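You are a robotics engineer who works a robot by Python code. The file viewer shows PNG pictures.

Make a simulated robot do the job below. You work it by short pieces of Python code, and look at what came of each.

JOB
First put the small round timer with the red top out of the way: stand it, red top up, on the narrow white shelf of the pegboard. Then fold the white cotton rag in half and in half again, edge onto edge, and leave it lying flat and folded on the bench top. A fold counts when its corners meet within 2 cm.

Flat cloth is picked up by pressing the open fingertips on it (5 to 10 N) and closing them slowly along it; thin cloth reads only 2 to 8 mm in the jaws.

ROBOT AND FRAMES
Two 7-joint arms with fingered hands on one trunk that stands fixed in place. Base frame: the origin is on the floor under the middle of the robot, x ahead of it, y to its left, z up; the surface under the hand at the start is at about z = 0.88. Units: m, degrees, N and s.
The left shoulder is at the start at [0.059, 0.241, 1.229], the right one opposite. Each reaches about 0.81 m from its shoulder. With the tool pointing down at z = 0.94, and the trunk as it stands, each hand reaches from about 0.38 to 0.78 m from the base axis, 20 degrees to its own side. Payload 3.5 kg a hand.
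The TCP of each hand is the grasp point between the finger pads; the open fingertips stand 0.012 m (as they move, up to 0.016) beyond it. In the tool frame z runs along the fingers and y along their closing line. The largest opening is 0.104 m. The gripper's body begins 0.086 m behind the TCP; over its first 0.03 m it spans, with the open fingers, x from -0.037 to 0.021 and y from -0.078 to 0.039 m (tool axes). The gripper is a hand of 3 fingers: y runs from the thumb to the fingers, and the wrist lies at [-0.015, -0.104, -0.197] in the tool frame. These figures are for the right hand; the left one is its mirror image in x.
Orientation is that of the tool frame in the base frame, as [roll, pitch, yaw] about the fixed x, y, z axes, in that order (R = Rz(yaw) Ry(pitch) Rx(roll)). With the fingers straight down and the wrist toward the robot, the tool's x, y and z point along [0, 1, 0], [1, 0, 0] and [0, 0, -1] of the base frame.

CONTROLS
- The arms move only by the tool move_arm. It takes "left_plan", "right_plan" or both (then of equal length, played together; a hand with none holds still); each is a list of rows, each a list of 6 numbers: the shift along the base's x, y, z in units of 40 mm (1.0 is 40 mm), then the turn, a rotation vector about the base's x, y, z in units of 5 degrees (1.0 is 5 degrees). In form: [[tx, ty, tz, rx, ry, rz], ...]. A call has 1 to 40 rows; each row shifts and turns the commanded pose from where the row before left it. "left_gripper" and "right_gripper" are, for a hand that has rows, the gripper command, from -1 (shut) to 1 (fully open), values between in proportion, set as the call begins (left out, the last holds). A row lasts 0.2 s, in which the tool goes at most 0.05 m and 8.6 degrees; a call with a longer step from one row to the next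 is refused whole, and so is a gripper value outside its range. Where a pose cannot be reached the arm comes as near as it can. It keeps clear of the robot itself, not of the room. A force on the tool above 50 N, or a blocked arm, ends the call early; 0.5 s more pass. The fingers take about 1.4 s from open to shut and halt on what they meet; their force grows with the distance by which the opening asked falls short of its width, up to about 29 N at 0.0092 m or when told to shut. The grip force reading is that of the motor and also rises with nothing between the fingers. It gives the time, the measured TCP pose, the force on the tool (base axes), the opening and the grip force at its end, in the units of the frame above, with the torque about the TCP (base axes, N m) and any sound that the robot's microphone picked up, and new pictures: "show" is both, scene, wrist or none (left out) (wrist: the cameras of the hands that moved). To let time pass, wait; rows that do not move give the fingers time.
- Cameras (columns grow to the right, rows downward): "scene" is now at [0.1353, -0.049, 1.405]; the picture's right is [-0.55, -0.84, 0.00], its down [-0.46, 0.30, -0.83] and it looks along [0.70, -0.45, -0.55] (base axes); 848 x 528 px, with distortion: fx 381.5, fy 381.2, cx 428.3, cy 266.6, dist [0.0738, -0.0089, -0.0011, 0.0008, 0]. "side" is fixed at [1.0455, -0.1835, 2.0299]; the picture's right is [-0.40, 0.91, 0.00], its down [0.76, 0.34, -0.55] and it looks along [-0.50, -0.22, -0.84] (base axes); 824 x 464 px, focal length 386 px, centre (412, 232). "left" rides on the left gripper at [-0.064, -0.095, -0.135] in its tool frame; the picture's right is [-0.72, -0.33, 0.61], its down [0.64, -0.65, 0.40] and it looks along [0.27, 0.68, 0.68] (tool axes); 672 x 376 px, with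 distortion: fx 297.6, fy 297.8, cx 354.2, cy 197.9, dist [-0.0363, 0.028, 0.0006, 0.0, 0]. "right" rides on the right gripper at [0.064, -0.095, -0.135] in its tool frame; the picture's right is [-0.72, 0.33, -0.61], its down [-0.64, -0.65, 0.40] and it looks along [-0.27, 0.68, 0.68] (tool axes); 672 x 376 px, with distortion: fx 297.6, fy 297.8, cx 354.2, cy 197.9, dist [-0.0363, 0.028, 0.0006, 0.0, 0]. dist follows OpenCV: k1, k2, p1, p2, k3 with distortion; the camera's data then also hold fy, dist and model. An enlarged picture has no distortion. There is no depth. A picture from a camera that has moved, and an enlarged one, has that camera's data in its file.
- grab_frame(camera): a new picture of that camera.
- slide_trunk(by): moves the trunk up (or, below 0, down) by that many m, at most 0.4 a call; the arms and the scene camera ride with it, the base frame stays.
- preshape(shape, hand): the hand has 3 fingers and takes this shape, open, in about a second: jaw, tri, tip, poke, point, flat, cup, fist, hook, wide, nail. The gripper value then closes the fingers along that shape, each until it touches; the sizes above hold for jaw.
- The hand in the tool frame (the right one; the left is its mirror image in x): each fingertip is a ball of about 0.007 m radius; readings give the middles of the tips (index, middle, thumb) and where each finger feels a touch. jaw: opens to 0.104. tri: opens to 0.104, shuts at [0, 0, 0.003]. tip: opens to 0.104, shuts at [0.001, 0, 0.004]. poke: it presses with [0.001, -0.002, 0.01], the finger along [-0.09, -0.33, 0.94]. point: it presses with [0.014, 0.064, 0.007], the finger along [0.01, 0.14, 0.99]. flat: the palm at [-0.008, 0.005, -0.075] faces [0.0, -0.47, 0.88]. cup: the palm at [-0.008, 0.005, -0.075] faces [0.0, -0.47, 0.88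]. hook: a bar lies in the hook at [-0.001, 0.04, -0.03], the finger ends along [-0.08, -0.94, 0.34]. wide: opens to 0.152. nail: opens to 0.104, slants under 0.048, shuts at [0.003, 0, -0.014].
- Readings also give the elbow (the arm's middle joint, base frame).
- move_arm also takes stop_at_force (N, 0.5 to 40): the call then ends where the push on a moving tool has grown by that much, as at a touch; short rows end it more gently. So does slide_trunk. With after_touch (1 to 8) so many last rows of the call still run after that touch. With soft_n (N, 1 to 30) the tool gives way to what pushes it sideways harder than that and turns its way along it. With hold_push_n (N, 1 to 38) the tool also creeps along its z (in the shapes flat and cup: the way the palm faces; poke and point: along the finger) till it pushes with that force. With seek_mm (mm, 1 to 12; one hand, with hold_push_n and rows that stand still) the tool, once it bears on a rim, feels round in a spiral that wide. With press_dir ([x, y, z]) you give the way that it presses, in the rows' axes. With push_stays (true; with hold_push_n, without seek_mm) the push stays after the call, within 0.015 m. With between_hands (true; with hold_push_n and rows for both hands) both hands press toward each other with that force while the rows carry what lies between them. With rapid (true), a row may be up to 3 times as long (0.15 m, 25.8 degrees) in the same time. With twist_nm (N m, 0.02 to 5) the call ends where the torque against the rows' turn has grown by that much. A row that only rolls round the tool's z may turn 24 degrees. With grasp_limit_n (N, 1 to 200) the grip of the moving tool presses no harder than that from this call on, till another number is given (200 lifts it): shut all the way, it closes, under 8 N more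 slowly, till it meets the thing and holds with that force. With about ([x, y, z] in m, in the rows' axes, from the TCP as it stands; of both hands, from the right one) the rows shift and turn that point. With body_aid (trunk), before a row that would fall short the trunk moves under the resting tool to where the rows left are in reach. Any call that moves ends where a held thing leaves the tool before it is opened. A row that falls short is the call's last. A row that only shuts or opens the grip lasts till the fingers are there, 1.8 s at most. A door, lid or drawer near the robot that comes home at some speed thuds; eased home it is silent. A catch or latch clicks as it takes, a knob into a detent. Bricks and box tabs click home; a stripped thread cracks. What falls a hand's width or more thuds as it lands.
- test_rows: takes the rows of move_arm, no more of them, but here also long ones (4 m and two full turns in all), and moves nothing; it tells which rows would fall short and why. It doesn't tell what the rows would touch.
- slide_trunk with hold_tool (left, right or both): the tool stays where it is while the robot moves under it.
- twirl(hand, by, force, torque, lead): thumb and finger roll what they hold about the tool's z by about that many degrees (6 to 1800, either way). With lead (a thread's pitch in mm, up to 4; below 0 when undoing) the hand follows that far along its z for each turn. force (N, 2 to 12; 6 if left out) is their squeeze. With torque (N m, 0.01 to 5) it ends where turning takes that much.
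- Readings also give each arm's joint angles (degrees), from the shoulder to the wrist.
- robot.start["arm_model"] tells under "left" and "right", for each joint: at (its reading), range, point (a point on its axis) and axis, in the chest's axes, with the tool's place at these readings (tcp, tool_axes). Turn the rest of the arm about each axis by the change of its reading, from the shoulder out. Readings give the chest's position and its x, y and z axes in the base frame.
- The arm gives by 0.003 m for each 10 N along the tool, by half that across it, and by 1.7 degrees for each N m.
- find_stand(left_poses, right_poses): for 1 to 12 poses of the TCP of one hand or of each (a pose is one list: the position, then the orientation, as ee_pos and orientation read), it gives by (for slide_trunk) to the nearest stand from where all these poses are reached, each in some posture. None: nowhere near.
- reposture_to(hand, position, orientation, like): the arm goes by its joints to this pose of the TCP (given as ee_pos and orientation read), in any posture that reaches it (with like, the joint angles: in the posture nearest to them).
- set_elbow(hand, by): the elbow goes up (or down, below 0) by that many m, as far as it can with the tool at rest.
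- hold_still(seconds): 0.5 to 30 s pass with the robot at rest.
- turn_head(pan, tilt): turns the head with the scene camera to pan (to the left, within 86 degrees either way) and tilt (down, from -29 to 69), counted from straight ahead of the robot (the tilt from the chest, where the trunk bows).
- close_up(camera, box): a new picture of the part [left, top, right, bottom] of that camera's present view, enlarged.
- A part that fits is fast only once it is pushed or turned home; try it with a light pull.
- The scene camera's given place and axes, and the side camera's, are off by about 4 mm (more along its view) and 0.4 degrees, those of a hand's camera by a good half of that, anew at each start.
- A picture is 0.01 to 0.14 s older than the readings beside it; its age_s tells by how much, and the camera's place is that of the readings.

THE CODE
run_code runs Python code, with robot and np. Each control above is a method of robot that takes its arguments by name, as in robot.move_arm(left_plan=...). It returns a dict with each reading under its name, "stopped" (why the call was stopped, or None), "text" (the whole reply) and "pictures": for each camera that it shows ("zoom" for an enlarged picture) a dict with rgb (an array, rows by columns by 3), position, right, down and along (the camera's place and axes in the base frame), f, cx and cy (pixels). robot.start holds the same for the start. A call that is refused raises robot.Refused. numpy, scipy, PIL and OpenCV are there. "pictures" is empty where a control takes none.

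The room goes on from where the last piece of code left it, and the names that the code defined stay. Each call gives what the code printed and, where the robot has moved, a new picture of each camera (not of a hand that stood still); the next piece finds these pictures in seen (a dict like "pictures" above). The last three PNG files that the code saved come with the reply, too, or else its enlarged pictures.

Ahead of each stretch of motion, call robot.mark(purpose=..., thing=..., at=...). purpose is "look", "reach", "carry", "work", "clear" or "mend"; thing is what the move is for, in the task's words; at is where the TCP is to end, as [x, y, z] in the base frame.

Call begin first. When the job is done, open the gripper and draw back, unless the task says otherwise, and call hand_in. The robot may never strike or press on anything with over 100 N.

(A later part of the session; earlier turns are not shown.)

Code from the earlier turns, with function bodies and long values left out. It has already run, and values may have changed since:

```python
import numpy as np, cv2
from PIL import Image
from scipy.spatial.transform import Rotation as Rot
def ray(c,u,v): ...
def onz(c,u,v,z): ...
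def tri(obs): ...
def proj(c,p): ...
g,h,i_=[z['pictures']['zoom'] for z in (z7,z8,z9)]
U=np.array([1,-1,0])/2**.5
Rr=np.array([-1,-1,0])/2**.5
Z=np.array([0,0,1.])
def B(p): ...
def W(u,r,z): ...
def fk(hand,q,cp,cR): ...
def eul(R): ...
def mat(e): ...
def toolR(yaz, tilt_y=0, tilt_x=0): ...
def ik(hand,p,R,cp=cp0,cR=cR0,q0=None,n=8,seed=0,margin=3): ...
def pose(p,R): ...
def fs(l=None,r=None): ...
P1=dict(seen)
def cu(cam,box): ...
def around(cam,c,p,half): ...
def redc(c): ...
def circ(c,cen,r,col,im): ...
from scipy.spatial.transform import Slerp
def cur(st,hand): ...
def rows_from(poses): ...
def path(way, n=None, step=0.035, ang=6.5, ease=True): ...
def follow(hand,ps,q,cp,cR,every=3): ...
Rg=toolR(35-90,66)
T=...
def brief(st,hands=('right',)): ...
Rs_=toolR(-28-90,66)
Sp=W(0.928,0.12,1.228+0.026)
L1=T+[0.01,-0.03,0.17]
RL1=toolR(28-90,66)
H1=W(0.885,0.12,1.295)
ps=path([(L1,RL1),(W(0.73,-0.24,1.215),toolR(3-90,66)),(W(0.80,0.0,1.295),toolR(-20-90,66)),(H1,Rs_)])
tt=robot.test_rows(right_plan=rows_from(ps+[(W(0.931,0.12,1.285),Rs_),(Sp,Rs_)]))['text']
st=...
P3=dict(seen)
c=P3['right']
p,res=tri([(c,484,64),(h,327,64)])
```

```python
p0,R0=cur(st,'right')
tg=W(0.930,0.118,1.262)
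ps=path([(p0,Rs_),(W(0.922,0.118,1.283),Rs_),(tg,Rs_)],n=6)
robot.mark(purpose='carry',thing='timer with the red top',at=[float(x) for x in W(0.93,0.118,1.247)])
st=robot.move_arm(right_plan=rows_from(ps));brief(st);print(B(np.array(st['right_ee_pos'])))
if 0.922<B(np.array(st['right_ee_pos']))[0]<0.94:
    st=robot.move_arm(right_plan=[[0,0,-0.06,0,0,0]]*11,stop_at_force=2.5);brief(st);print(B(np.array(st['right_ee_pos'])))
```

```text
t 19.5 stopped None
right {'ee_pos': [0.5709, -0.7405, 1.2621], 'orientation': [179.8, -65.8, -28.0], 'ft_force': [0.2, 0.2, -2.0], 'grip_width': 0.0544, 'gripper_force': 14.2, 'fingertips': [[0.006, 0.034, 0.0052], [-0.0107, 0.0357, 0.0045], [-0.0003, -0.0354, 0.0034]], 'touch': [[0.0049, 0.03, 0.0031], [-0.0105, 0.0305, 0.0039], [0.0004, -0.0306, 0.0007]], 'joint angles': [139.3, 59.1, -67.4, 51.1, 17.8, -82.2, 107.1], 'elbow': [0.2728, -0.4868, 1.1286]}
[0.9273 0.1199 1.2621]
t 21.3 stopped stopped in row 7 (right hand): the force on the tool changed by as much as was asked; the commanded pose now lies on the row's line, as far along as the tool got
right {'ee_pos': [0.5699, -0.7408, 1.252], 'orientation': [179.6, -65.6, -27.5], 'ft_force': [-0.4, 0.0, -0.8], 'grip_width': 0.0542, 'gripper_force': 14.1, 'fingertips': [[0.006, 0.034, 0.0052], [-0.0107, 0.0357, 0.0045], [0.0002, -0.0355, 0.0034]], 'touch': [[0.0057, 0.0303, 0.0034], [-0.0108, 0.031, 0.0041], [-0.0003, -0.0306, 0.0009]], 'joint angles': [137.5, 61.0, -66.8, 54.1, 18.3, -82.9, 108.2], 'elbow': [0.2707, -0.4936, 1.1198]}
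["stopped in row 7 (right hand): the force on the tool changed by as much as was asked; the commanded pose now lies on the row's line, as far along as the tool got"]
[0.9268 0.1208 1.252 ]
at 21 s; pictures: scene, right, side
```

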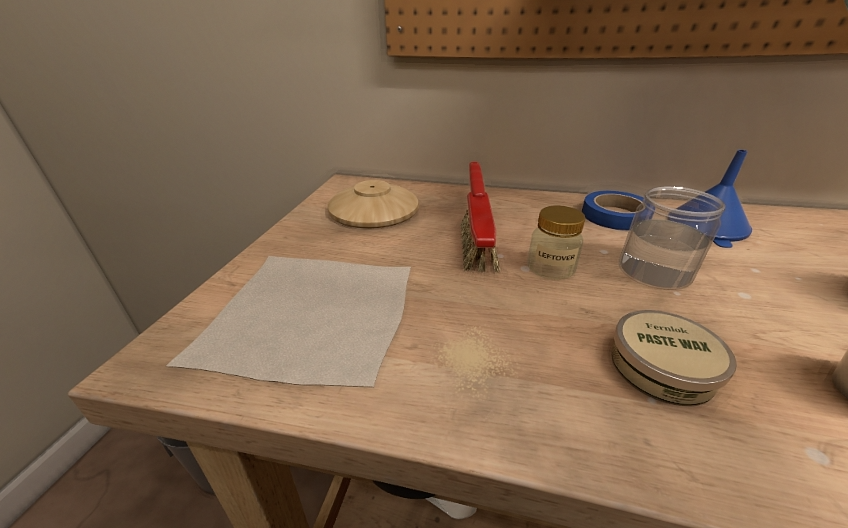

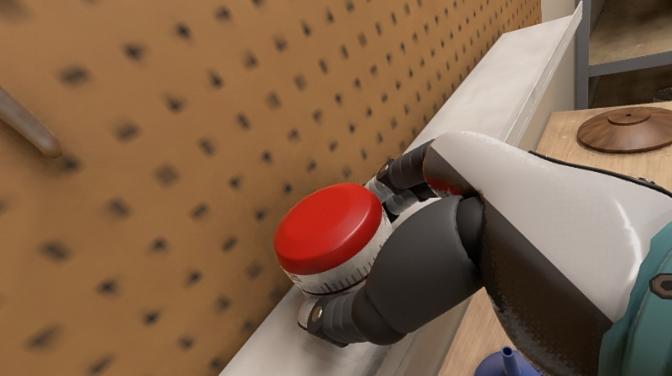

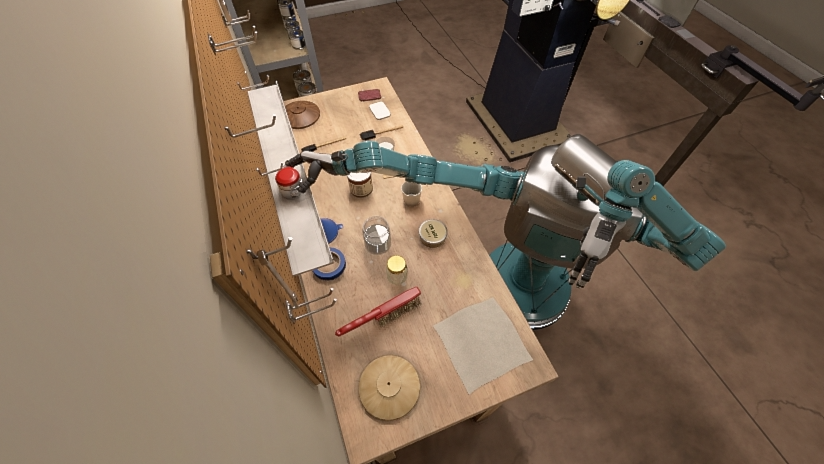

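```python
zs=cu('side',[255,145,335,210]);zz=cu('right',[220,240,420,370])
c=seen['right']
for z in (1.222,1.226):
    print(z,[B(onz(c,u,v,z)) for u,v in ((219,375),(294,285),(404,151),(503,33))])
print(tri([(c,219,375),(P3['right'],232,375)]))
print(st['right_ft_torque'])
```

```text
1.222 [array([0.9839, 0.0323, 1.222 ]), array([0.9835, 0.1028, 1.222 ]), array([0.9846, 0.2749, 1.222 ]), array([0.9825, 0.607 , 1.222 ])]
1.226 [array([0.979 , 0.0331, 1.226 ]), array([0.9786, 0.1016, 1.226 ]), array([0.9797, 0.269 , 1.226 ]), array([0.9777, 0.592 , 1.226 ])]
(array([ 0.7106, -0.744 ,  1.1837]), [0.0022, 0.0022])
[0.0, -0.01, -0.01]
at 21 s; pictures: 170_zoom.png, 171_zoom.png
```

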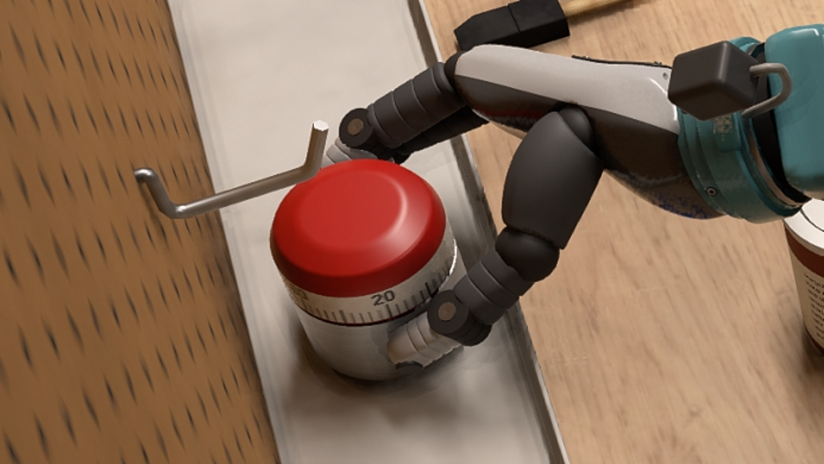

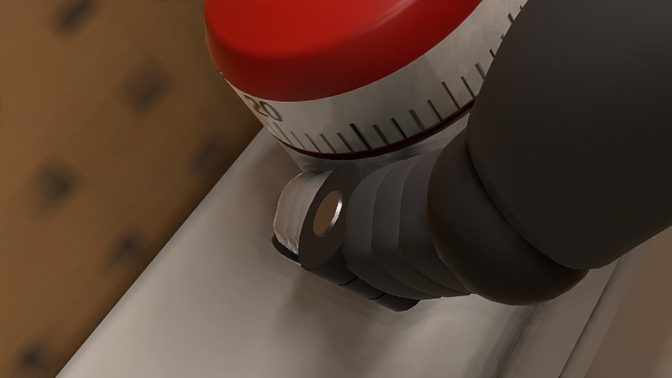

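```python
p0,R0=cur(st,'right')
Bk=W(0.80,0.07,1.30)
robot.mark(purpose='clear',thing='timer with the red top',at=[float(x) for x in Bk])
st=robot.move_arm(right_plan=[[0]*6],right_gripper=0.65,grasp_limit_n=200);brief(st)
if st['right_grip_width']>0.075:
    ps=path([(p0,R0),(p0-R0[:,2]*0.06+Z*0.008,R0),(Bk,R0)])
    st=robot.move_arm(right_plan=rows_from(ps));brief(st)
zs=cu('side',[255,145,335,210])
```

```text
t 22.7 stopped None
right {'ee_pos': [0.5699, -0.7408, 1.2519], 'orientation': [179.6, -65.6, -27.5], 'ft_force': [-0.5, -0.7, 0.6], 'mean force': [0.05, 0.14, -0.03], 'grip_width': 0.087, 'gripper_force': 0.0, 'fingertips': [[0.0055, 0.0499, 0.0034], [-0.0116, 0.05, 0.0043], [-0.0004, -0.0507, 0.0029]], 'joint angles': [137.4, 61.1, -66.8, 54.2, 18.3, -82.8, 108.2], 'elbow': [0.2719, -0.4928, 1.1195]}
t 24.6 stopped None
right {'ee_pos': [0.5168, -0.6149, 1.301], 'orientation': [179.7, -65.8, -27.8], 'ft_force': [0.1, 0.5, -0.4], 'grip_width': 0.087, 'gripper_force': 0.0, 'fingertips': [[0.0055, 0.0499, 0.0034], [-0.0116, 0.05, 0.0043], [-0.0004, -0.0507, 0.0029]], 'joint angles': [141.3, 61.2, -64.2, 81.6, 17.8, -111.5, 110.9], 'elbow': [0.2599, -0.4893, 1.1299]}
at 25 s; pictures: scene, right, side, 174_zoom.png
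```

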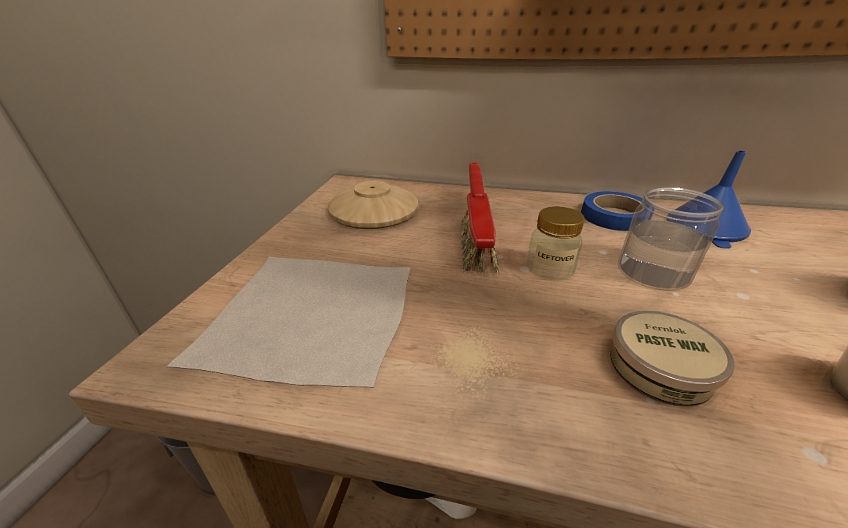

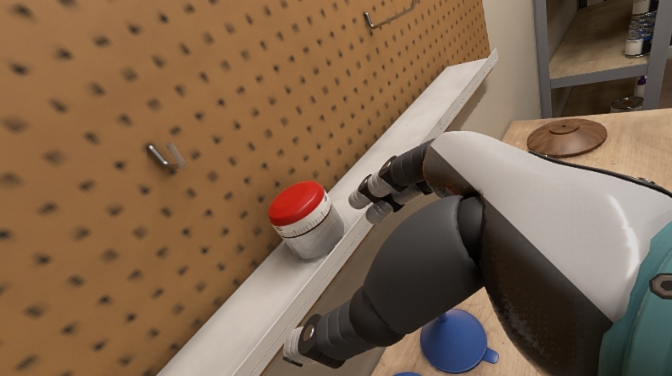

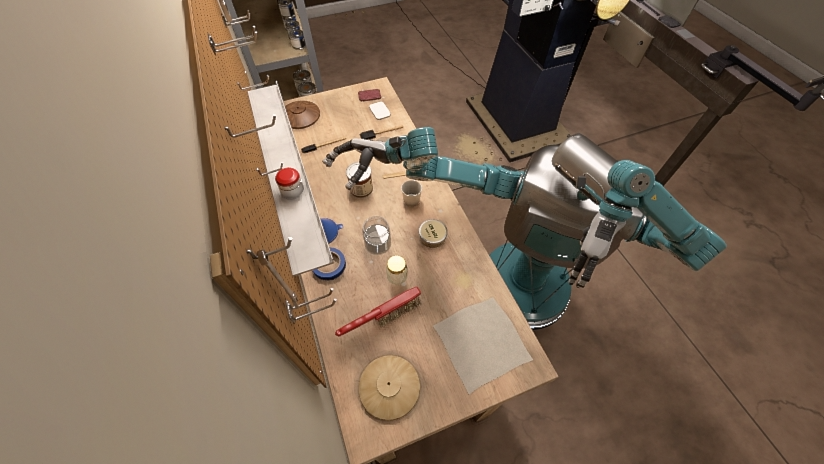

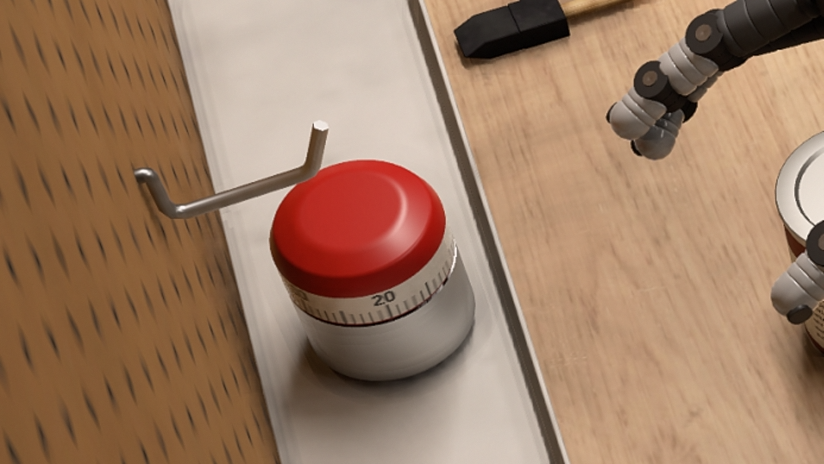

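```python
ZT=0.879
def projN(c,Pw):
    q=Pw-c['position'];dd=q@c['along'];x=q@c['right']/dd;y=q@c['down']/dd
    if c.get('dist') is not None:
        k1,k2,p1,p2,k3=c['dist'];r2=x*x+y*y;s=1+k1*r2+k2*r2*r2
        x,y=x*s+2*p1*x*y+p2*(r2+2*x*x),y*s+p1*(r2+2*y*y)+2*p2*x*y
    return c['cx']+c['f']*x,c['cy']+c.get('fy',c['f'])*y
def top(c,z=ZT,ur=(0.39,0.70),rr=(-0.51,-0.19),s=2000,grid=True):
    us=ur[1]-np.arange(int((ur[1]-ur[0])*s))/s;rs=rr[0]+np.arange(int((rr[1]-rr[0])*s))/s
    RR,UU=np.meshgrid(rs,us);Pw=UU[...,None]*U+RR[...,None]*Rr+z*Z
    mx,my=projN(c,Pw);im=cv2.remap(c['rgb'],mx.astype(np.float32),my.astype(np.float32),cv2.INTER_CUBIC)
    if grid:
        for u in np.arange(np.ceil(ur[0]*50)/50,ur[1],0.02):
            y=int(round((ur[1]-u)*s));cv2.putText(im,f'{u:.2f}',(0,y+3),0,0.35,(0,0,255),1)
            for r in np.arange(np.ceil(rr[0]*50)/50,rr[1],0.02): cv2.circle(im,(int(round((r-rr[0])*s)),y),1,(0,0,255),-1)
        for r in np.arange(np.ceil(rr[0]*50)/50,rr[1],0.04): cv2.putText(im,f'{r:.2f}',(int((r-rr[0])*s)-18,10),0,0.35,(0,0,255),1)
    return im
def zoomto(cam,c=None,ur=(0.40,0.69),rr=(-0.50,-0.20),z=ZT):
    if c is None: c=robot.grab_frame(camera=cam)['pictures'][cam]
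    pts=np.array([proj(c,W(u,r,z)) for u in ur for r in rr]);H,Wd=c['rgb'].shape[:2]
    lo=np.maximum(pts.min(0),0);hi=np.minimum(pts.max(0),[Wd,H])
    return cu(cam,[lo[0],lo[1],hi[0],hi[1]])
zl=zoomto('left');zsd=zoomto('side');zsc=zoomto('scene')
Image.fromarray(np.hstack([top(zl),top(zsd)])).save('a.png');Image.fromarray(np.hstack([top(zsc),top(P1['right'])])).save('b.png')
S2=seen['scene'];D2=seen['side']
for n,o in dict(jar=[(S2,560,215),(D2,397,263),(P1['right'],295,272)],brushend=[(S2,486,242),(D2,419,291),(P1['right'],254,213)],wax=[(S2,674,343),(D2,432,231)],glass=[(S2,678,203),(D2,376,227)]).items():
    p,res=tri(o);print(n,B(p),res)
```

```text
jar [ 0.699  -0.0485  0.9666] [0.002, 0.0031, 0.0042]
brushend [ 0.6631 -0.146   0.9329] [0.0043, 0.0039, 0.0057]
wax [0.5357 0.0604 0.9089] [0.0025, 0.0025]
glass [0.7233 0.0936 0.9863] [0.0013, 0.0013]
at 25 s; pictures: a.png, b.png
```

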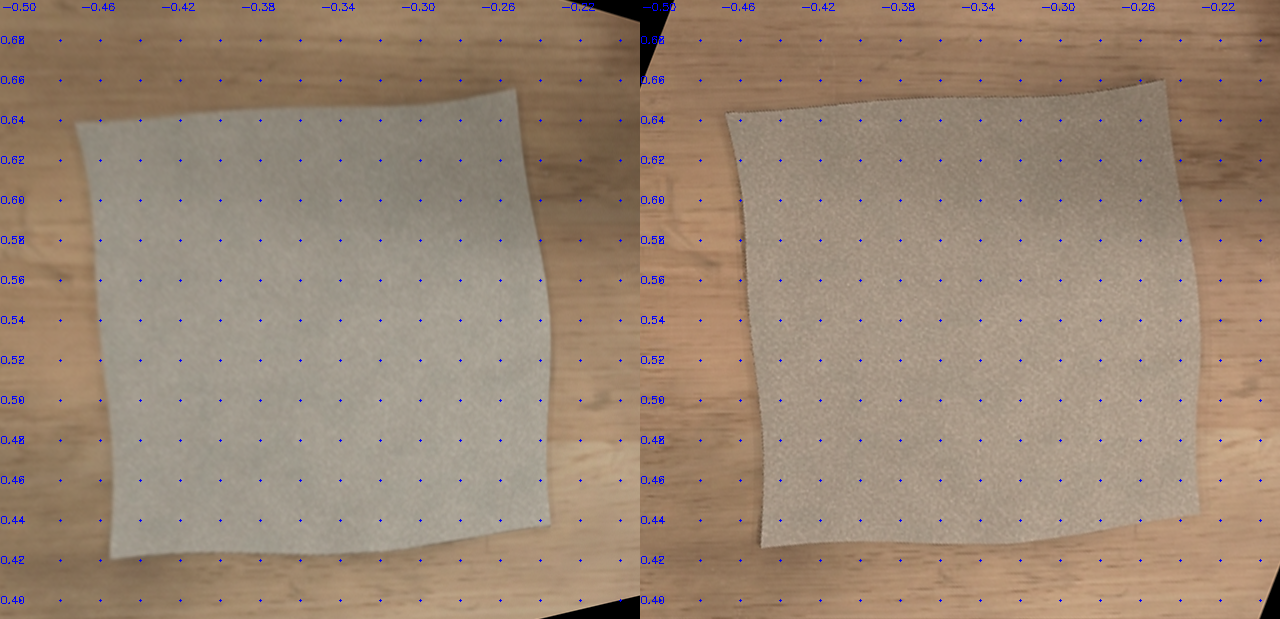

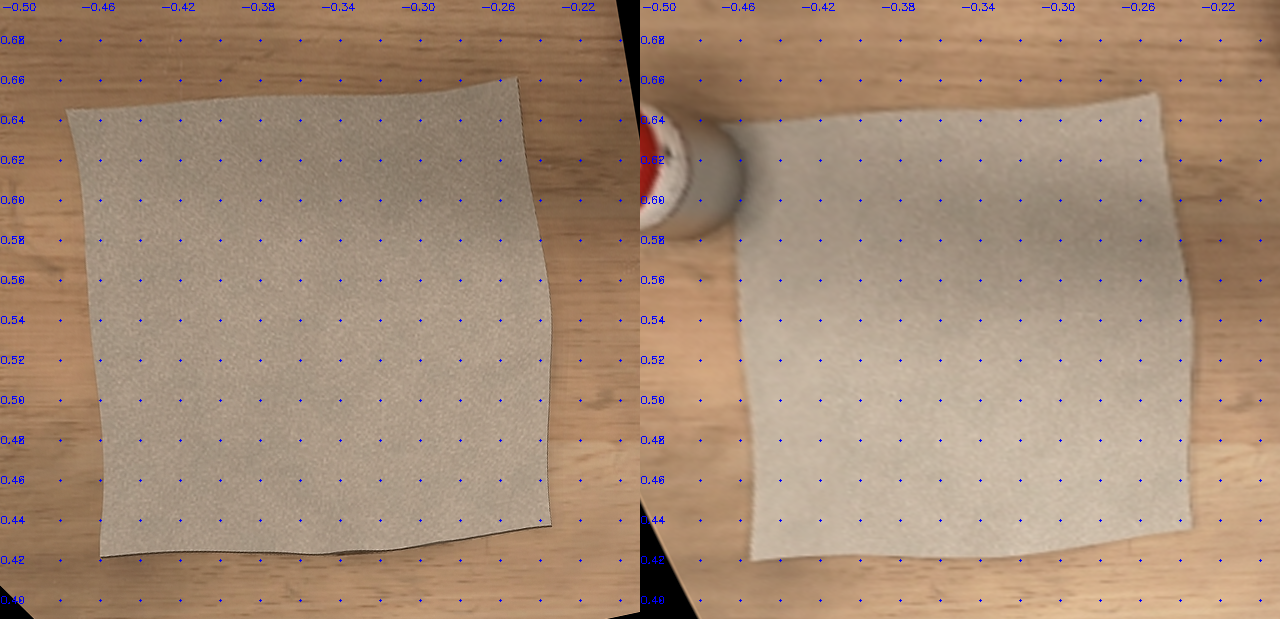

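```python
cp2=np.array(st['chest position']);cR2=np.array(st['chest axes']).T
E=W(0.073,0.997,0);N=W(0.997,-0.073,0)
def rotN(R,deg): return Rot.from_rotvec(N*np.radians(deg)).as_matrix()@R
print(rotN(toolR(49),30)[:,2],E)
pR=W(0.621,-0.438,0.892);pL=W(0.445,-0.4265,0.892)
RR0=toolR(49);RL0=toolR(-112)
r0,R0=cur(st,'right');l0,L0=cur(st,'left')
wayR=[(r0,R0),(W(0.68,-0.20,1.17),Slerp([0,1],Rot.from_matrix([R0,RR0]))(0.5).as_matrix()),(pR+Z*0.08,RR0),(pR+Z*0.025,RR0)]
wayL=[(l0,L0),(pL+Z*0.09,RL0),(pL+Z*0.025,RL0)]
psR=path(wayR,n=32);psL=path(wayL,n=32)
print(np.abs(np.array(rows_from(psR))).max(0))
oR=follow('right',psR,st['right_joint angles'],cp2,cR2,every=4)
oL=follow('left',psL,st['left_joint angles'],cp2,cR2,every=4)
print(robot.test_rows(right_plan=rows_from(psR),left_plan=rows_from(psL))['text'])
```

```text
[ 0.3267  0.3783 -0.8661] [-0.6534 -0.7566  0.    ]
[0.2945 0.5255 0.6766 0.5296 0.3658 0.9885]
0 0.0 [ 142.   61.  -64.   81.   18. -111.  111.] elb [ 0.262 -0.492  1.132] wr [ 0.402 -0.435  1.368]
4 0.0 [ 137.   65.  -63.   97.   28. -109.  107.] elb [ 0.252 -0.504  1.112] wr [ 0.384 -0.396  1.333]
8 0.0 [ 133.   68.  -62.  108.   39. -100.  100.] elb [ 0.245 -0.512  1.096] wr [ 0.375 -0.367  1.298]
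12 0.0 [129.  68. -63. 112.  48. -88.  89.] elb [ 0.25  -0.512  1.088] wr [ 0.388 -0.351  1.271]
16 0.0 [125.  64. -65. 109.  58. -76.  72.] elb [ 0.272 -0.502  1.084] wr [ 0.426 -0.339  1.252]
20 0.0 [122.  53. -68.  96.  68. -68.  50.] elb [ 0.322 -0.466  1.087] wr [ 0.497 -0.309  1.24 ]
24 0.0 [119.  36. -69.  74.  81. -66.  19.] elb [ 0.38  -0.398  1.089] wr [ 0.586 -0.265  1.224]
28 0.0 [117.  17. -69.  41.  91. -73. -18.] elb [ 0.419 -0.303  1.088] wr [ 0.668 -0.227  1.19 ]
32 0.0 [110.  14. -69.  36.  92. -72. -29.] elb [ 0.427 -0.286  1.052] wr [ 0.692 -0.218  1.114]
0 0.0 [ 152.    5.  -67.   70.   89. -115.   67.] elb [0.337 0.24  1.247] wr [0.367 0.019 1.417]
4 0.0 [ 148.    6.  -65.   67.   88. -108.   52.] elb [0.351 0.247 1.233] wr [0.404 0.039 1.413]
8 0.0 [ 142.    7.  -63.   64.   89. -100.   34.] elb [0.371 0.253 1.209] wr [0.452 0.061 1.396]
12 0.0 [136.   7. -61.  60.  91. -95.  15.] elb [0.389 0.255 1.182] wr [0.501 0.079 1.369]
16 0.0 [130.   6. -59.  55.  95. -93.  -5.] elb [0.404 0.249 1.154] wr [0.55  0.09  1.332]
20 0.0 [124.   4. -57.  47.  98. -94. -26.] elb [0.415 0.236 1.128] wr [0.596 0.094 1.288]
24 0.0 [120.  -1. -56.  36. 101. -97. -49.] elb [0.419 0.212 1.108] wr [0.636 0.09  1.237]
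28 0.5 [ 121.  -11.  -59.   11.  103. -104.  -78.] elb [0.409 0.157 1.108] wr [0.667 0.079 1.183]
32 6.7 [ 117.  -16. -101.    2.  141. -101.  -88.] elb [0.409 0.132 1.067] wr [0.679 0.075 1.115]
every row is in reach
left fingertips at the last pose, as now bent (base frame): [[0.589, -0.064, 0.914], [0.605, -0.071, 0.913], [0.639, 0.042, 0.915]]
right fingertips at the last pose, as now bent (base frame): [[0.777, -0.088, 0.912], [0.789, -0.099, 0.912], [0.715, -0.168, 0.913]]
at 25 s; pictures: scene, side
```

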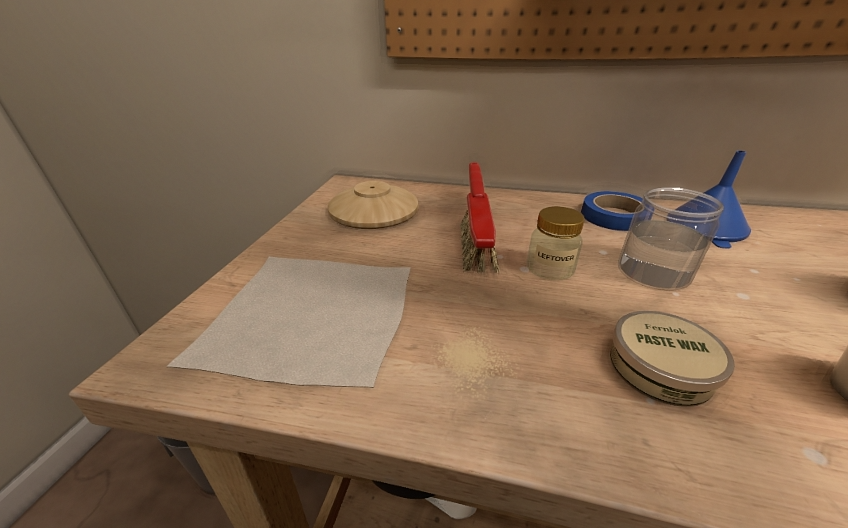

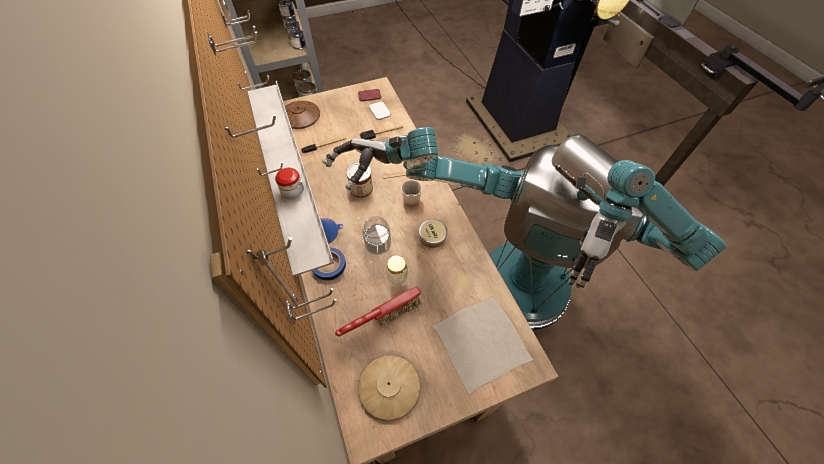

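```python
wayL=[(l0,L0),(pL+W(-0.03,0.0,0.15),toolR(-75)),(pL+W(-0.004,0,0.06),toolR(-108)),(pL+Z*0.02,RL0)]
wayR=[(r0,R0),(W(0.68,-0.20,1.17),Slerp([0,1],Rot.from_matrix([R0,RR0]))(0.5).as_matrix()),(pR+W(0,0.012,0.08),toolR(44)),(pR+Z*0.02,RR0)]
psR=path(wayR,n=30);psL=path(wayL,n=30)
print(np.abs(np.array(rows_from(psR))).max(0))
fR=path([(pR,RR0),(pR+E*0.03+Z*0.04,rotN(RR0,5)),(pR+E*0.07+Z*0.062,rotN(RR0,15)),(pR+E*0.125+Z*0.015,rotN(RR0,28))],n=8)
fL=path([(pL,RL0),(pL+E*0.03+Z*0.04,rotN(toolR(-118),5)),(pL+E*0.07+Z*0.062,rotN(toolR(-128),15)),(pL+E*0.125+Z*0.015,rotN(toolR(-140),28))],n=8)
oL=follow('left',psL+fL,st['left_joint angles'],cp2,cR2,every=3)
oR=follow('right',fR,oR[-1][0],cp2,cR2,every=2)
print(robot.test_rows(right_plan=rows_from(psR+fR),left_plan=rows_from(psL+fL))['text'])
print(B(oR[-1][1][5]),B(oR[-1][1][3]))
```

```text
[0.2575 0.5519 0.6998 0.5629 0.4262 1.0404]
0 0.0 [ 152.    5.  -67.   70.   89. -115.   67.] elb [0.337 0.24  1.247] wr [0.367 0.019 1.417]
3 0.0 [ 147.    8.  -66.   74.   88. -109.   60.] elb [0.354 0.257 1.229] wr [0.391 0.037 1.398]
6 0.0 [ 141.   12.  -65.   77.   88. -102.   48.] elb [0.374 0.275 1.201] wr [0.426 0.059 1.371]
9 0.0 [134.  14. -63.  78.  88. -96.  35.] elb [0.39  0.288 1.173] wr [0.462 0.078 1.342]
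12 0.0 [128.  15. -62.  77.  90. -91.  21.] elb [0.403 0.295 1.145] wr [0.499 0.093 1.313]
15 0.0 [123.  15. -61.  74.  92. -89.   6.] elb [0.413 0.295 1.119] wr [0.535 0.104 1.283]
18 0.0 [118.  14. -60.  69.  96. -88. -10.] elb [0.42  0.289 1.096] wr [0.569 0.111 1.252]
21 0.0 [115.  11. -59.  62.  99. -90. -27.] elb [0.425 0.276 1.079] wr [0.601 0.112 1.222]
24 0.0 [113.   7. -58.  53. 101. -93. -44.] elb [0.429 0.251 1.068] wr [0.63  0.102 1.193]
27 0.0 [111.   1. -59.  40. 102. -97. -62.] elb [0.429 0.219 1.06 ] wr [0.657 0.086 1.155]
30 0.0 [108.  -2. -61.  35. 102. -96. -71.] elb [0.43  0.205 1.042] wr [0.669 0.078 1.109]
33 0.0 [110.  -5. -62.  37. 101. -98. -71.] elb [0.427 0.19  1.054] wr [0.651 0.043 1.132]
36 0.0 [ 118.  -17.  -67.   30.   97. -105.  -77.] elb [0.402 0.125 1.088] wr [ 0.601 -0.054  1.172]
39 3.7 [121. -23. -90.  36. 111. -99. -78.] elb [0.388 0.096 1.089] wr [ 0.553 -0.127  1.128]
0 0.0 [108.  15. -70.  39.  91. -70. -29.] elb [ 0.427 -0.293  1.037] wr [ 0.692 -0.218  1.089]
2 0.0 [108.  23. -68.  50.  92. -70. -24.] elb [ 0.418 -0.332  1.039] wr [ 0.672 -0.241  1.112]
4 0.0 [104.  36. -64.  69.  94. -65. -20.] elb [ 0.388 -0.397  1.025] wr [ 0.628 -0.292  1.122]
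6 0.0 [ 94.  49. -58.  84.  98. -54. -22.] elb [ 0.342 -0.453  0.992] wr [ 0.583 -0.344  1.083]
8 0.0 [ 84.  56. -55.  91. 104. -45. -29.] elb [ 0.306 -0.479  0.967] wr [ 0.558 -0.374  1.032]
left hand would fall short: row 38 (row 38: joint 2 at its end (1 is at the shoulder); short by 0.004 m and 1.0 degrees; the last pose is in reach with the trunk moved by -0.05 m; with body_aid the robot looks for a place from which the rows are in reach)
left fingertips at the last pose, as now bent (base frame): [[0.492, -0.133, 0.878], [0.503, -0.146, 0.875], [0.576, -0.073, 0.933]]
right fingertips at the last pose, as now bent (base frame): [[0.692, -0.186, 0.926], [0.705, -0.197, 0.926], [0.638, -0.258, 0.88]]
[ 0.6584 -0.1301  1.0322] [0.5551 0.1219 0.967 ]
at 25 s; pictures: scene, side
```

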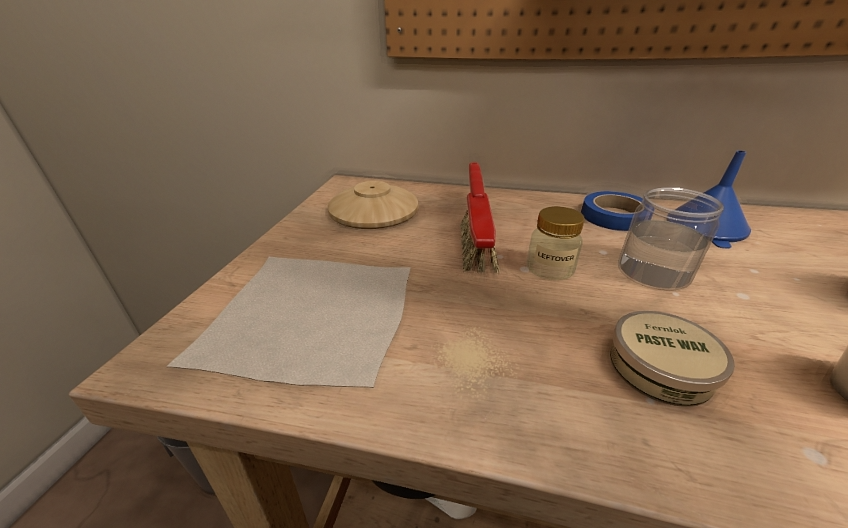

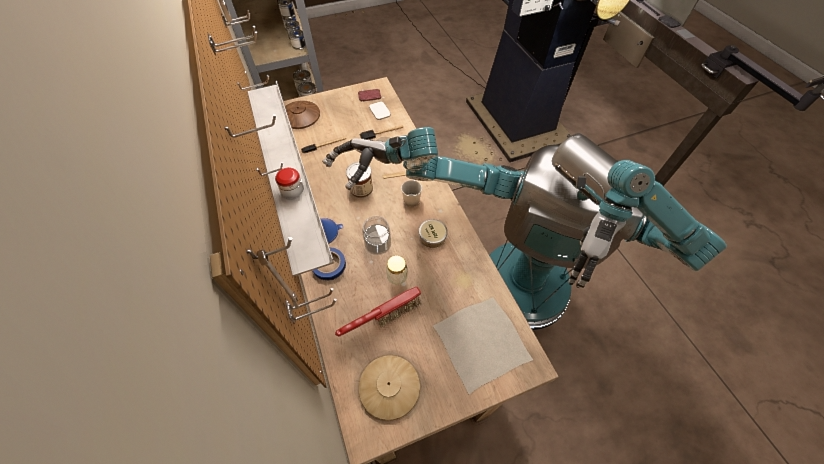

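```python
robot.mark(purpose='reach',thing='white cotton rag',at=[float(x) for x in pR])
st=robot.move_arm(right_plan=rows_from(psR),left_plan=rows_from(psL),right_gripper=-0.38,left_gripper=-0.38)
brief(st,('left','right'))
print(B(np.array(st['left_ee_pos'])),B(np.array(st['right_ee_pos'])),st['chest position'])
```

```text
t 31.0 stopped None
left {'ee_pos': [0.6174, -0.0124, 0.9114], 'orientation': [-180.0, -0.1, -22.4], 'ft_force': [-0.2, 0.1, 0.9], 'grip_width': 0.0323, 'gripper_force': 0.0, 'fingertips': [[-0.0063, 0.0225, 0.0043], [0.0105, 0.0229, 0.0045], [-0.0001, -0.0241, 0.0031]], 'joint angles': [109.1, -1.7, -65.1, 33.8, 106.2, -95.3, -72.5], 'elbow': [0.4293, 0.2042, 1.0489]}
right {'ee_pos': [0.7475, -0.128, 0.9125], 'orientation': [-179.9, 0.1, 139.0], 'ft_force': [-0.5, 0.4, 0.1], 'grip_width': 0.0302, 'gripper_force': 0.2, 'fingertips': [[0.0059, 0.023, 0.0027], [-0.0102, 0.0235, 0.0041], [0.0002, -0.0238, 0.0037]], 'joint angles': [110.1, 14.7, -71.1, 37.6, 92.6, -70.8, -28.3], 'elbow': [0.4269, -0.2932, 1.0479]}
[ 0.4453 -0.4278  0.9114] [ 0.6191 -0.4381  0.9125] [0.1101, 0.0001, 1.0332]
at 31 s; pictures: scene, right, left, side
```

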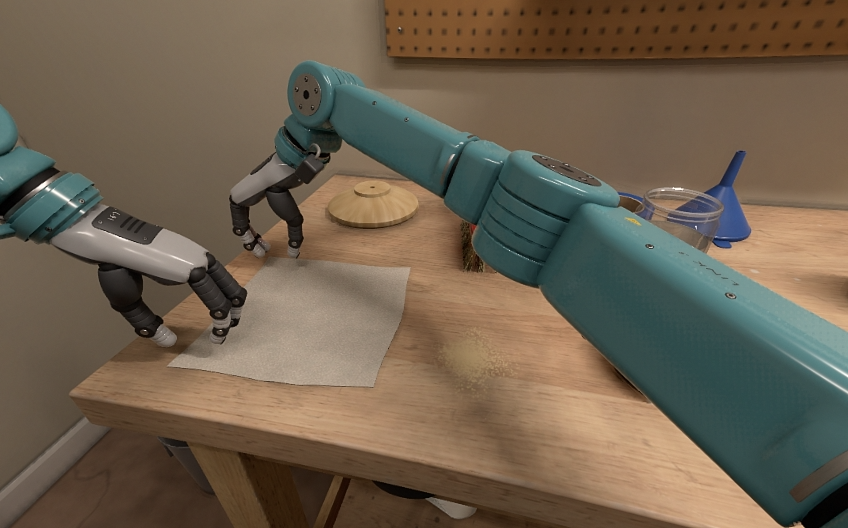

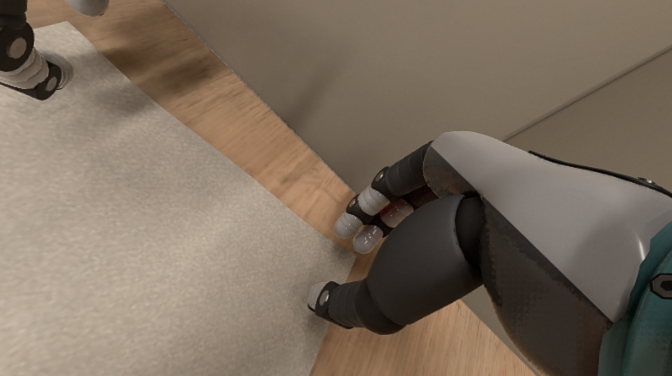

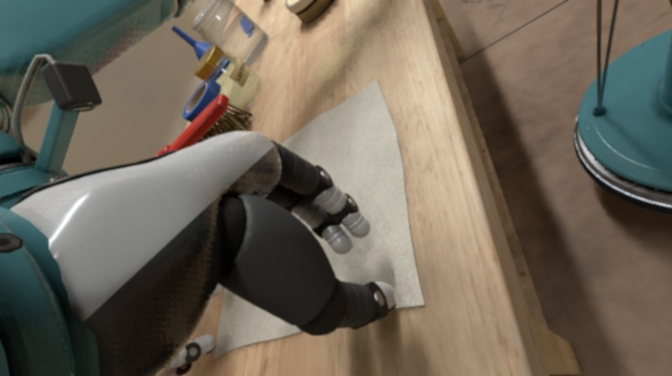

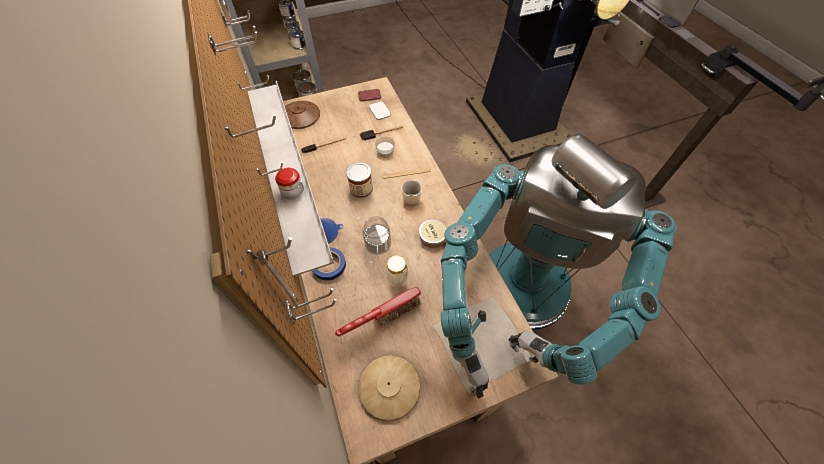

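```python
def tips(st,h_):
    p,R=cur(st,h_);return [p+R@np.array(t) for t in st[h_+'_fingertips']]
def marked(c,st,z=ZT,ur=(0.39,0.70),rr=(-0.51,-0.19),s=2000):
    im=top(c,z,ur,rr,s)
    for h_ in('left','right'):
        for t in tips(st,h_):
            b_=B(t);cv2.circle(im,(int((b_[1]-rr[0])*s),int((ur[1]-b_[0])*s)),int(0.007*s),(255,0,0),1)
    return im
Image.fromarray(np.hstack([marked(seen['left'],st),marked(seen['right'],st)])).save('a.png')
for h_ in('left','right'): print(h_,[B(t) for t in tips(st,h_)])
cp2=np.array(st['chest position']);cR2=np.array(st['chest axes']).T
fR=path([(pR,RR0),(pR+E*0.03+Z*0.04,rotN(RR0,5)),(pR+E*0.07+Z*0.062,rotN(RR0,12)),(pR+E*0.125+Z*0.015,rotN(RR0,20))],n=8)
o=follow('right',fR,st['right_joint angles'],cp2,cR2,every=4);print(B(o[-1][1][3]))
```

```text
left [array([ 0.4482, -0.4046,  0.9071]), array([ 0.4638, -0.4107,  0.9069]), array([ 0.436 , -0.45  ,  0.9083])]
right [array([ 0.6116, -0.4606,  0.9097]), array([ 0.6276, -0.4622,  0.9084]), array([ 0.6205, -0.4143,  0.9088])]
0 0.0 [108.  15. -71.  39.  92. -69. -29.] elb [ 0.427 -0.294  1.039] wr [ 0.692 -0.218  1.089]
4 0.0 [106.  36. -66.  68.  95. -66. -19.] elb [ 0.39  -0.395  1.033] wr [ 0.631 -0.289  1.127]
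8 0.0 [ 91.  54. -60.  88. 100. -52. -23.] elb [ 0.323 -0.469  0.985] wr [ 0.57  -0.359  1.057]
[0.5603 0.1036 0.9852]
at 31 s; pictures: a.png
```

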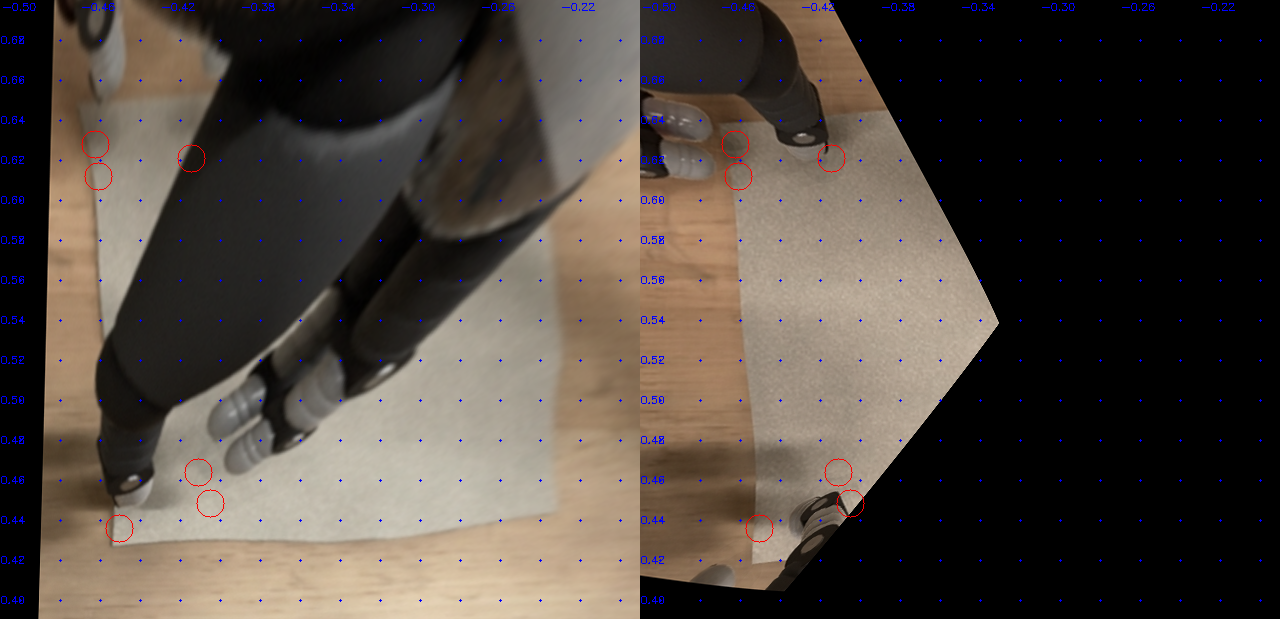

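```python
st=robot.set_elbow(hand='right',by=0.03);brief(st)
dR=W(0.001,0.004,-0.0155);dL=W(0.003,0.004,-0.0145)
def lin(d,n): return [[float(x) for x in np.r_[d/0.04/n,0,0,0]]]*n
st=robot.move_arm(right_plan=lin(dR,3),left_plan=lin(dL,3),stop_at_force=4);brief(st,('left','right'))
robot.mark(purpose='work',thing='white cotton rag',at=[float(x) for x in pR])
st=robot.move_arm(right_plan=[[0]*6]*7,left_plan=[[0]*6]*7,hold_push_n=7);brief(st,('left','right'))
for h_ in('left','right'): print(h_,[B(t) for t in tips(st,h_)])
```

```text
t 32.2 stopped None
right {'ee_pos': [0.7477, -0.1278, 0.9124], 'orientation': [-179.7, 0.2, 138.9], 'ft_force': [0.1, 0.2, 0.1], 'grip_width': 0.0302, 'gripper_force': 0.1, 'fingertips': [[0.0059, 0.023, 0.0027], [-0.0102, 0.0235, 0.0041], [0.0002, -0.0238, 0.0037]], 'joint angles': [117.0, 15.4, -94.1, 37.4, 114.4, -63.5, -30.2], 'elbow': [0.4229, -0.2939, 1.0779]}
t 33.4 stopped None
left {'ee_pos': [0.6155, -0.016, 0.8985], 'orientation': [-180.0, -0.1, -22.3], 'ft_force': [-0.4, -0.1, -0.2], 'grip_width': 0.0323, 'gripper_force': 0.0, 'fingertips': [[-0.0063, 0.0225, 0.0043], [0.0105, 0.0229, 0.0045], [-0.0001, -0.0241, 0.0031]], 'joint angles': [107.7, -1.2, -65.2, 36.1, 105.5, -94.0, -71.5], 'elbow': [0.4288, 0.21, 1.0404]}
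right {'ee_pos': [0.7459, -0.1341, 0.8941], 'orientation': [-179.8, 0.2, 138.9], 'ft_force': [-0.3, -1.1, 0.5], 'grip_width': 0.0302, 'gripper_force': 0.0, 'fingertips': [[0.0059, 0.023, 0.0027], [-0.0102, 0.0235, 0.0041], [0.0002, -0.0238, 0.0037]], 'joint angles': [117.5, 17.7, -98.3, 41.3, 117.4, -60.4, -29.9], 'elbow': [0.4201, -0.3081, 1.0731]}
t 35.4 stopped None
left {'ee_pos': [0.6148, -0.0185, 0.8921], 'orientation': [179.7, -0.1, -22.3], 'ft_force': [0.7, 0.0, 7.4], 'mean force': [-0.62, -0.08, 5.56], 'grip_width': 0.0317, 'gripper_force': 0.0, 'fingertips': [[-0.0066, 0.0225, 0.0045], [0.0105, 0.0229, 0.0045], [-0.0001, -0.0241, 0.0031]], 'joint angles': [106.7, -0.9, -65.0, 36.9, 105.2, -93.4, -71.7], 'elbow': [0.4332, 0.2095, 1.0322]}
right {'ee_pos': [0.7456, -0.1327, 0.8916], 'orientation': [179.7, 0.2, 138.9], 'ft_force': [1.3, 0.8, 5.3], 'mean force': [0.19, 0.26, 5.18], 'grip_width': 0.0296, 'gripper_force': 5.0, 'fingertips': [[0.0055, 0.0184, 0.0035], [-0.0115, 0.0203, 0.0035], [0.0008, -0.0147, 0.0008]], 'joint angles': [116.9, 18.1, -98.1, 42.1, 117.0, -59.6, -29.7], 'elbow': [0.4214, -0.3077, 1.0681]}
left [array([ 0.4504, -0.3983,  0.8877]), array([ 0.4664, -0.4046,  0.8877]), array([ 0.4384, -0.4438,  0.8889])]
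right [array([ 0.6143, -0.4514,  0.8882]), array([ 0.6312, -0.4544,  0.8882]), array([ 0.6213, -0.4187,  0.8907])]
at 35 s; pictures: scene, right, left, side
```

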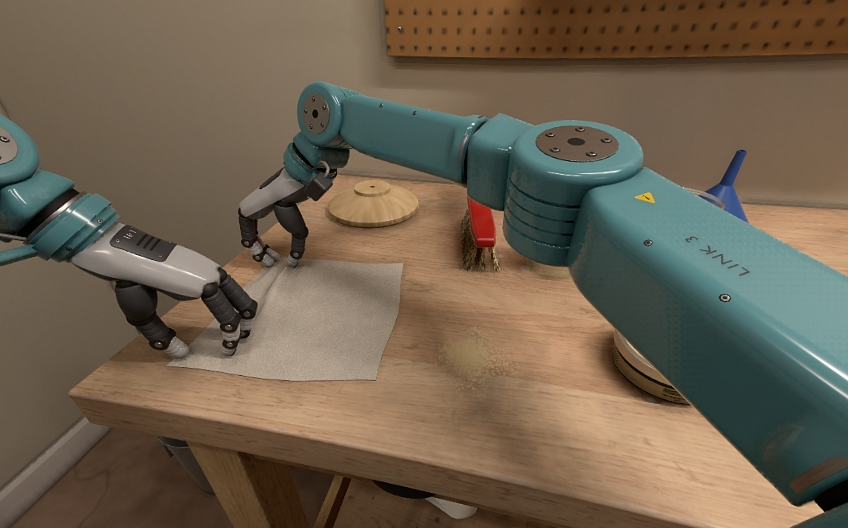

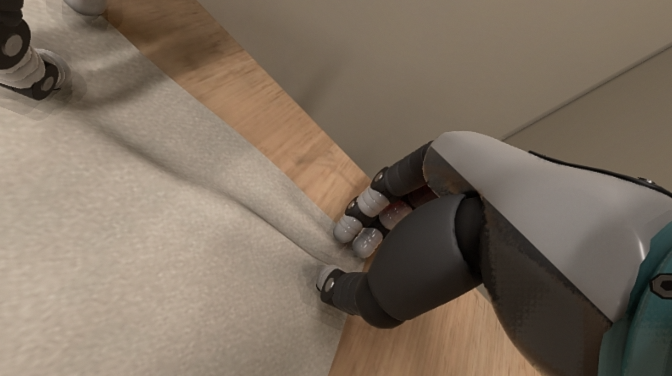

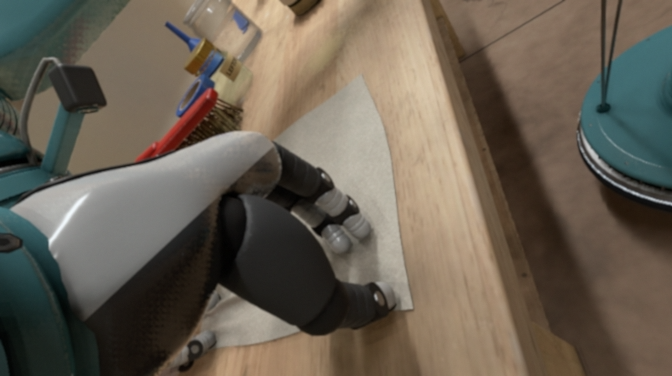

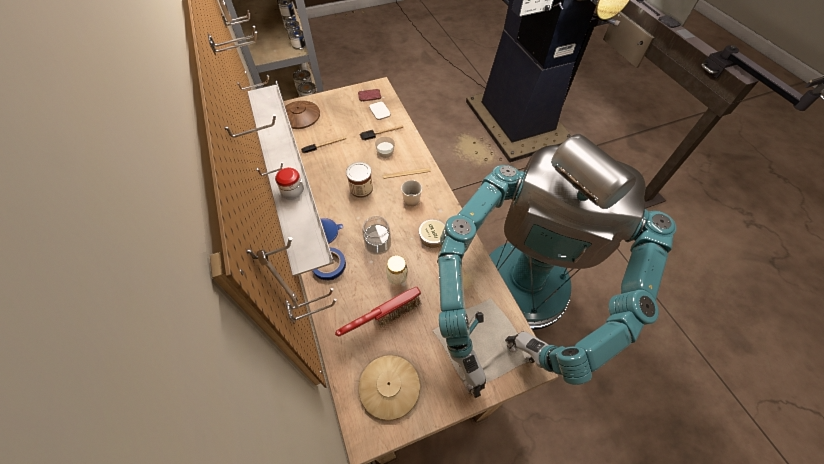

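```python
for gv in (-0.6,-0.8,-1.0):
    st=robot.move_arm(right_plan=[[0]*6]*2,left_plan=[[0]*6]*2,hold_push_n=7,right_gripper=gv,left_gripper=gv);brief(st,('left','right'))
zr=cu('right',[250,170,430,330]);zl=cu('left',[290,200,450,340]);zs=cu('scene',[130,220,420,400])
```

```text
t 37.8 stopped None
left {'ee_pos': [0.6156, -0.0166, 0.8909], 'orientation': [179.8, -0.2, -22.2], 'ft_force': [-0.7, 0.2, 9.4], 'mean force': [0.89, -0.16, 8.85], 'grip_width': 0.0123, 'gripper_force': 1.0, 'fingertips': [[-0.0047, 0.0106, 0.0032], [0.0114, 0.0114, 0.0034], [0.0, -0.0094, 0.0023]], 'touch': [None, None, [-0.0038, -0.0121, 0.0107]], 'joint angles': [106.5, -0.9, -65.1, 37.1, 105.0, -93.1, -71.7], 'elbow': [0.4299, 0.2116, 1.0296]}
right {'ee_pos': [0.7456, -0.1327, 0.8918], 'orientation': [179.7, 0.2, 138.9], 'ft_force': [0.2, 0.6, 8.3], 'mean force': [0.05, 0.69, 7.56], 'grip_width': 0.0153, 'gripper_force': 0.8, 'fingertips': [[0.0059, 0.013, 0.0019], [-0.0104, 0.0136, 0.0032], [0.0011, -0.0115, 0.0024]], 'joint angles': [116.8, 17.9, -98.0, 41.8, 116.9, -59.6, -29.8], 'elbow': [0.4221, -0.3055, 1.069]}
t 38.9 stopped None
left {'ee_pos': [0.616, -0.0169, 0.8908], 'orientation': [179.8, -0.1, -22.3], 'ft_force': [-0.3, 0.2, 7.6], 'mean force': [-0.93, -0.75, 6.57], 'grip_width': 0.0101, 'gripper_force': 1.4, 'fingertips': [[-0.006, 0.0098, 0.0023], [0.0105, 0.0104, 0.0027], [0.0005, -0.0081, 0.0017]], 'joint angles': [106.6, -1.1, -65.0, 36.7, 105.0, -93.3, -71.8], 'elbow': [0.4323, 0.211, 1.0311]}
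right {'ee_pos': [0.7444, -0.1333, 0.8899], 'orientation': [179.7, 0.2, 138.9], 'ft_force': [0.8, 0.6, 6.5], 'mean force': [0.78, 0.27, 6.03], 'grip_width': 0.0102, 'gripper_force': 4.2, 'fingertips': [[0.006, 0.0098, 0.0031], [-0.011, 0.0092, 0.002], [0.0012, -0.0054, 0.0002]], 'joint angles': [116.7, 17.9, -97.9, 41.6, 116.9, -59.7, -29.8], 'elbow': [0.4206, -0.304, 1.0683]}
t 40.1 stopped None
left {'ee_pos': [0.6157, -0.0168, 0.8917], 'orientation': [179.8, -0.2, -22.2], 'ft_force': [1.9, -1.8, 7.0], 'mean force': [0.5, 0.1, 6.72], 'grip_width': 0.0049, 'gripper_force': 29.0, 'fingertips': [[-0.0053, 0.0091, 0.003], [0.0111, 0.006, 0.0016], [0.0002, -0.0051, 0.001]], 'joint angles': [106.6, -1.1, -65.0, 36.5, 105.0, -93.2, -71.9], 'elbow': [0.4318, 0.2085, 1.0314]}
right {'ee_pos': [0.7433, -0.1336, 0.8914], 'orientation': [179.7, 0.1, 138.9], 'ft_force': [-1.8, 1.4, 7.6], 'mean force': [-0.44, 0.27, 7.24], 'grip_width': 0.0036, 'gripper_force': 28.9, 'fingertips': [[0.0052, 0.0068, 0.0029], [-0.0109, 0.0055, 0.0033], [-0.0003, -0.003, 0.0017]], 'joint angles': [116.8, 18.1, -98.0, 42.0, 116.9, -59.6, -29.7], 'elbow': [0.4215, -0.3076, 1.0705]}
at 40 s; pictures: scene, right, left, side, 195_zoom.png, 196_zoom.png, 197_zoom.png
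```

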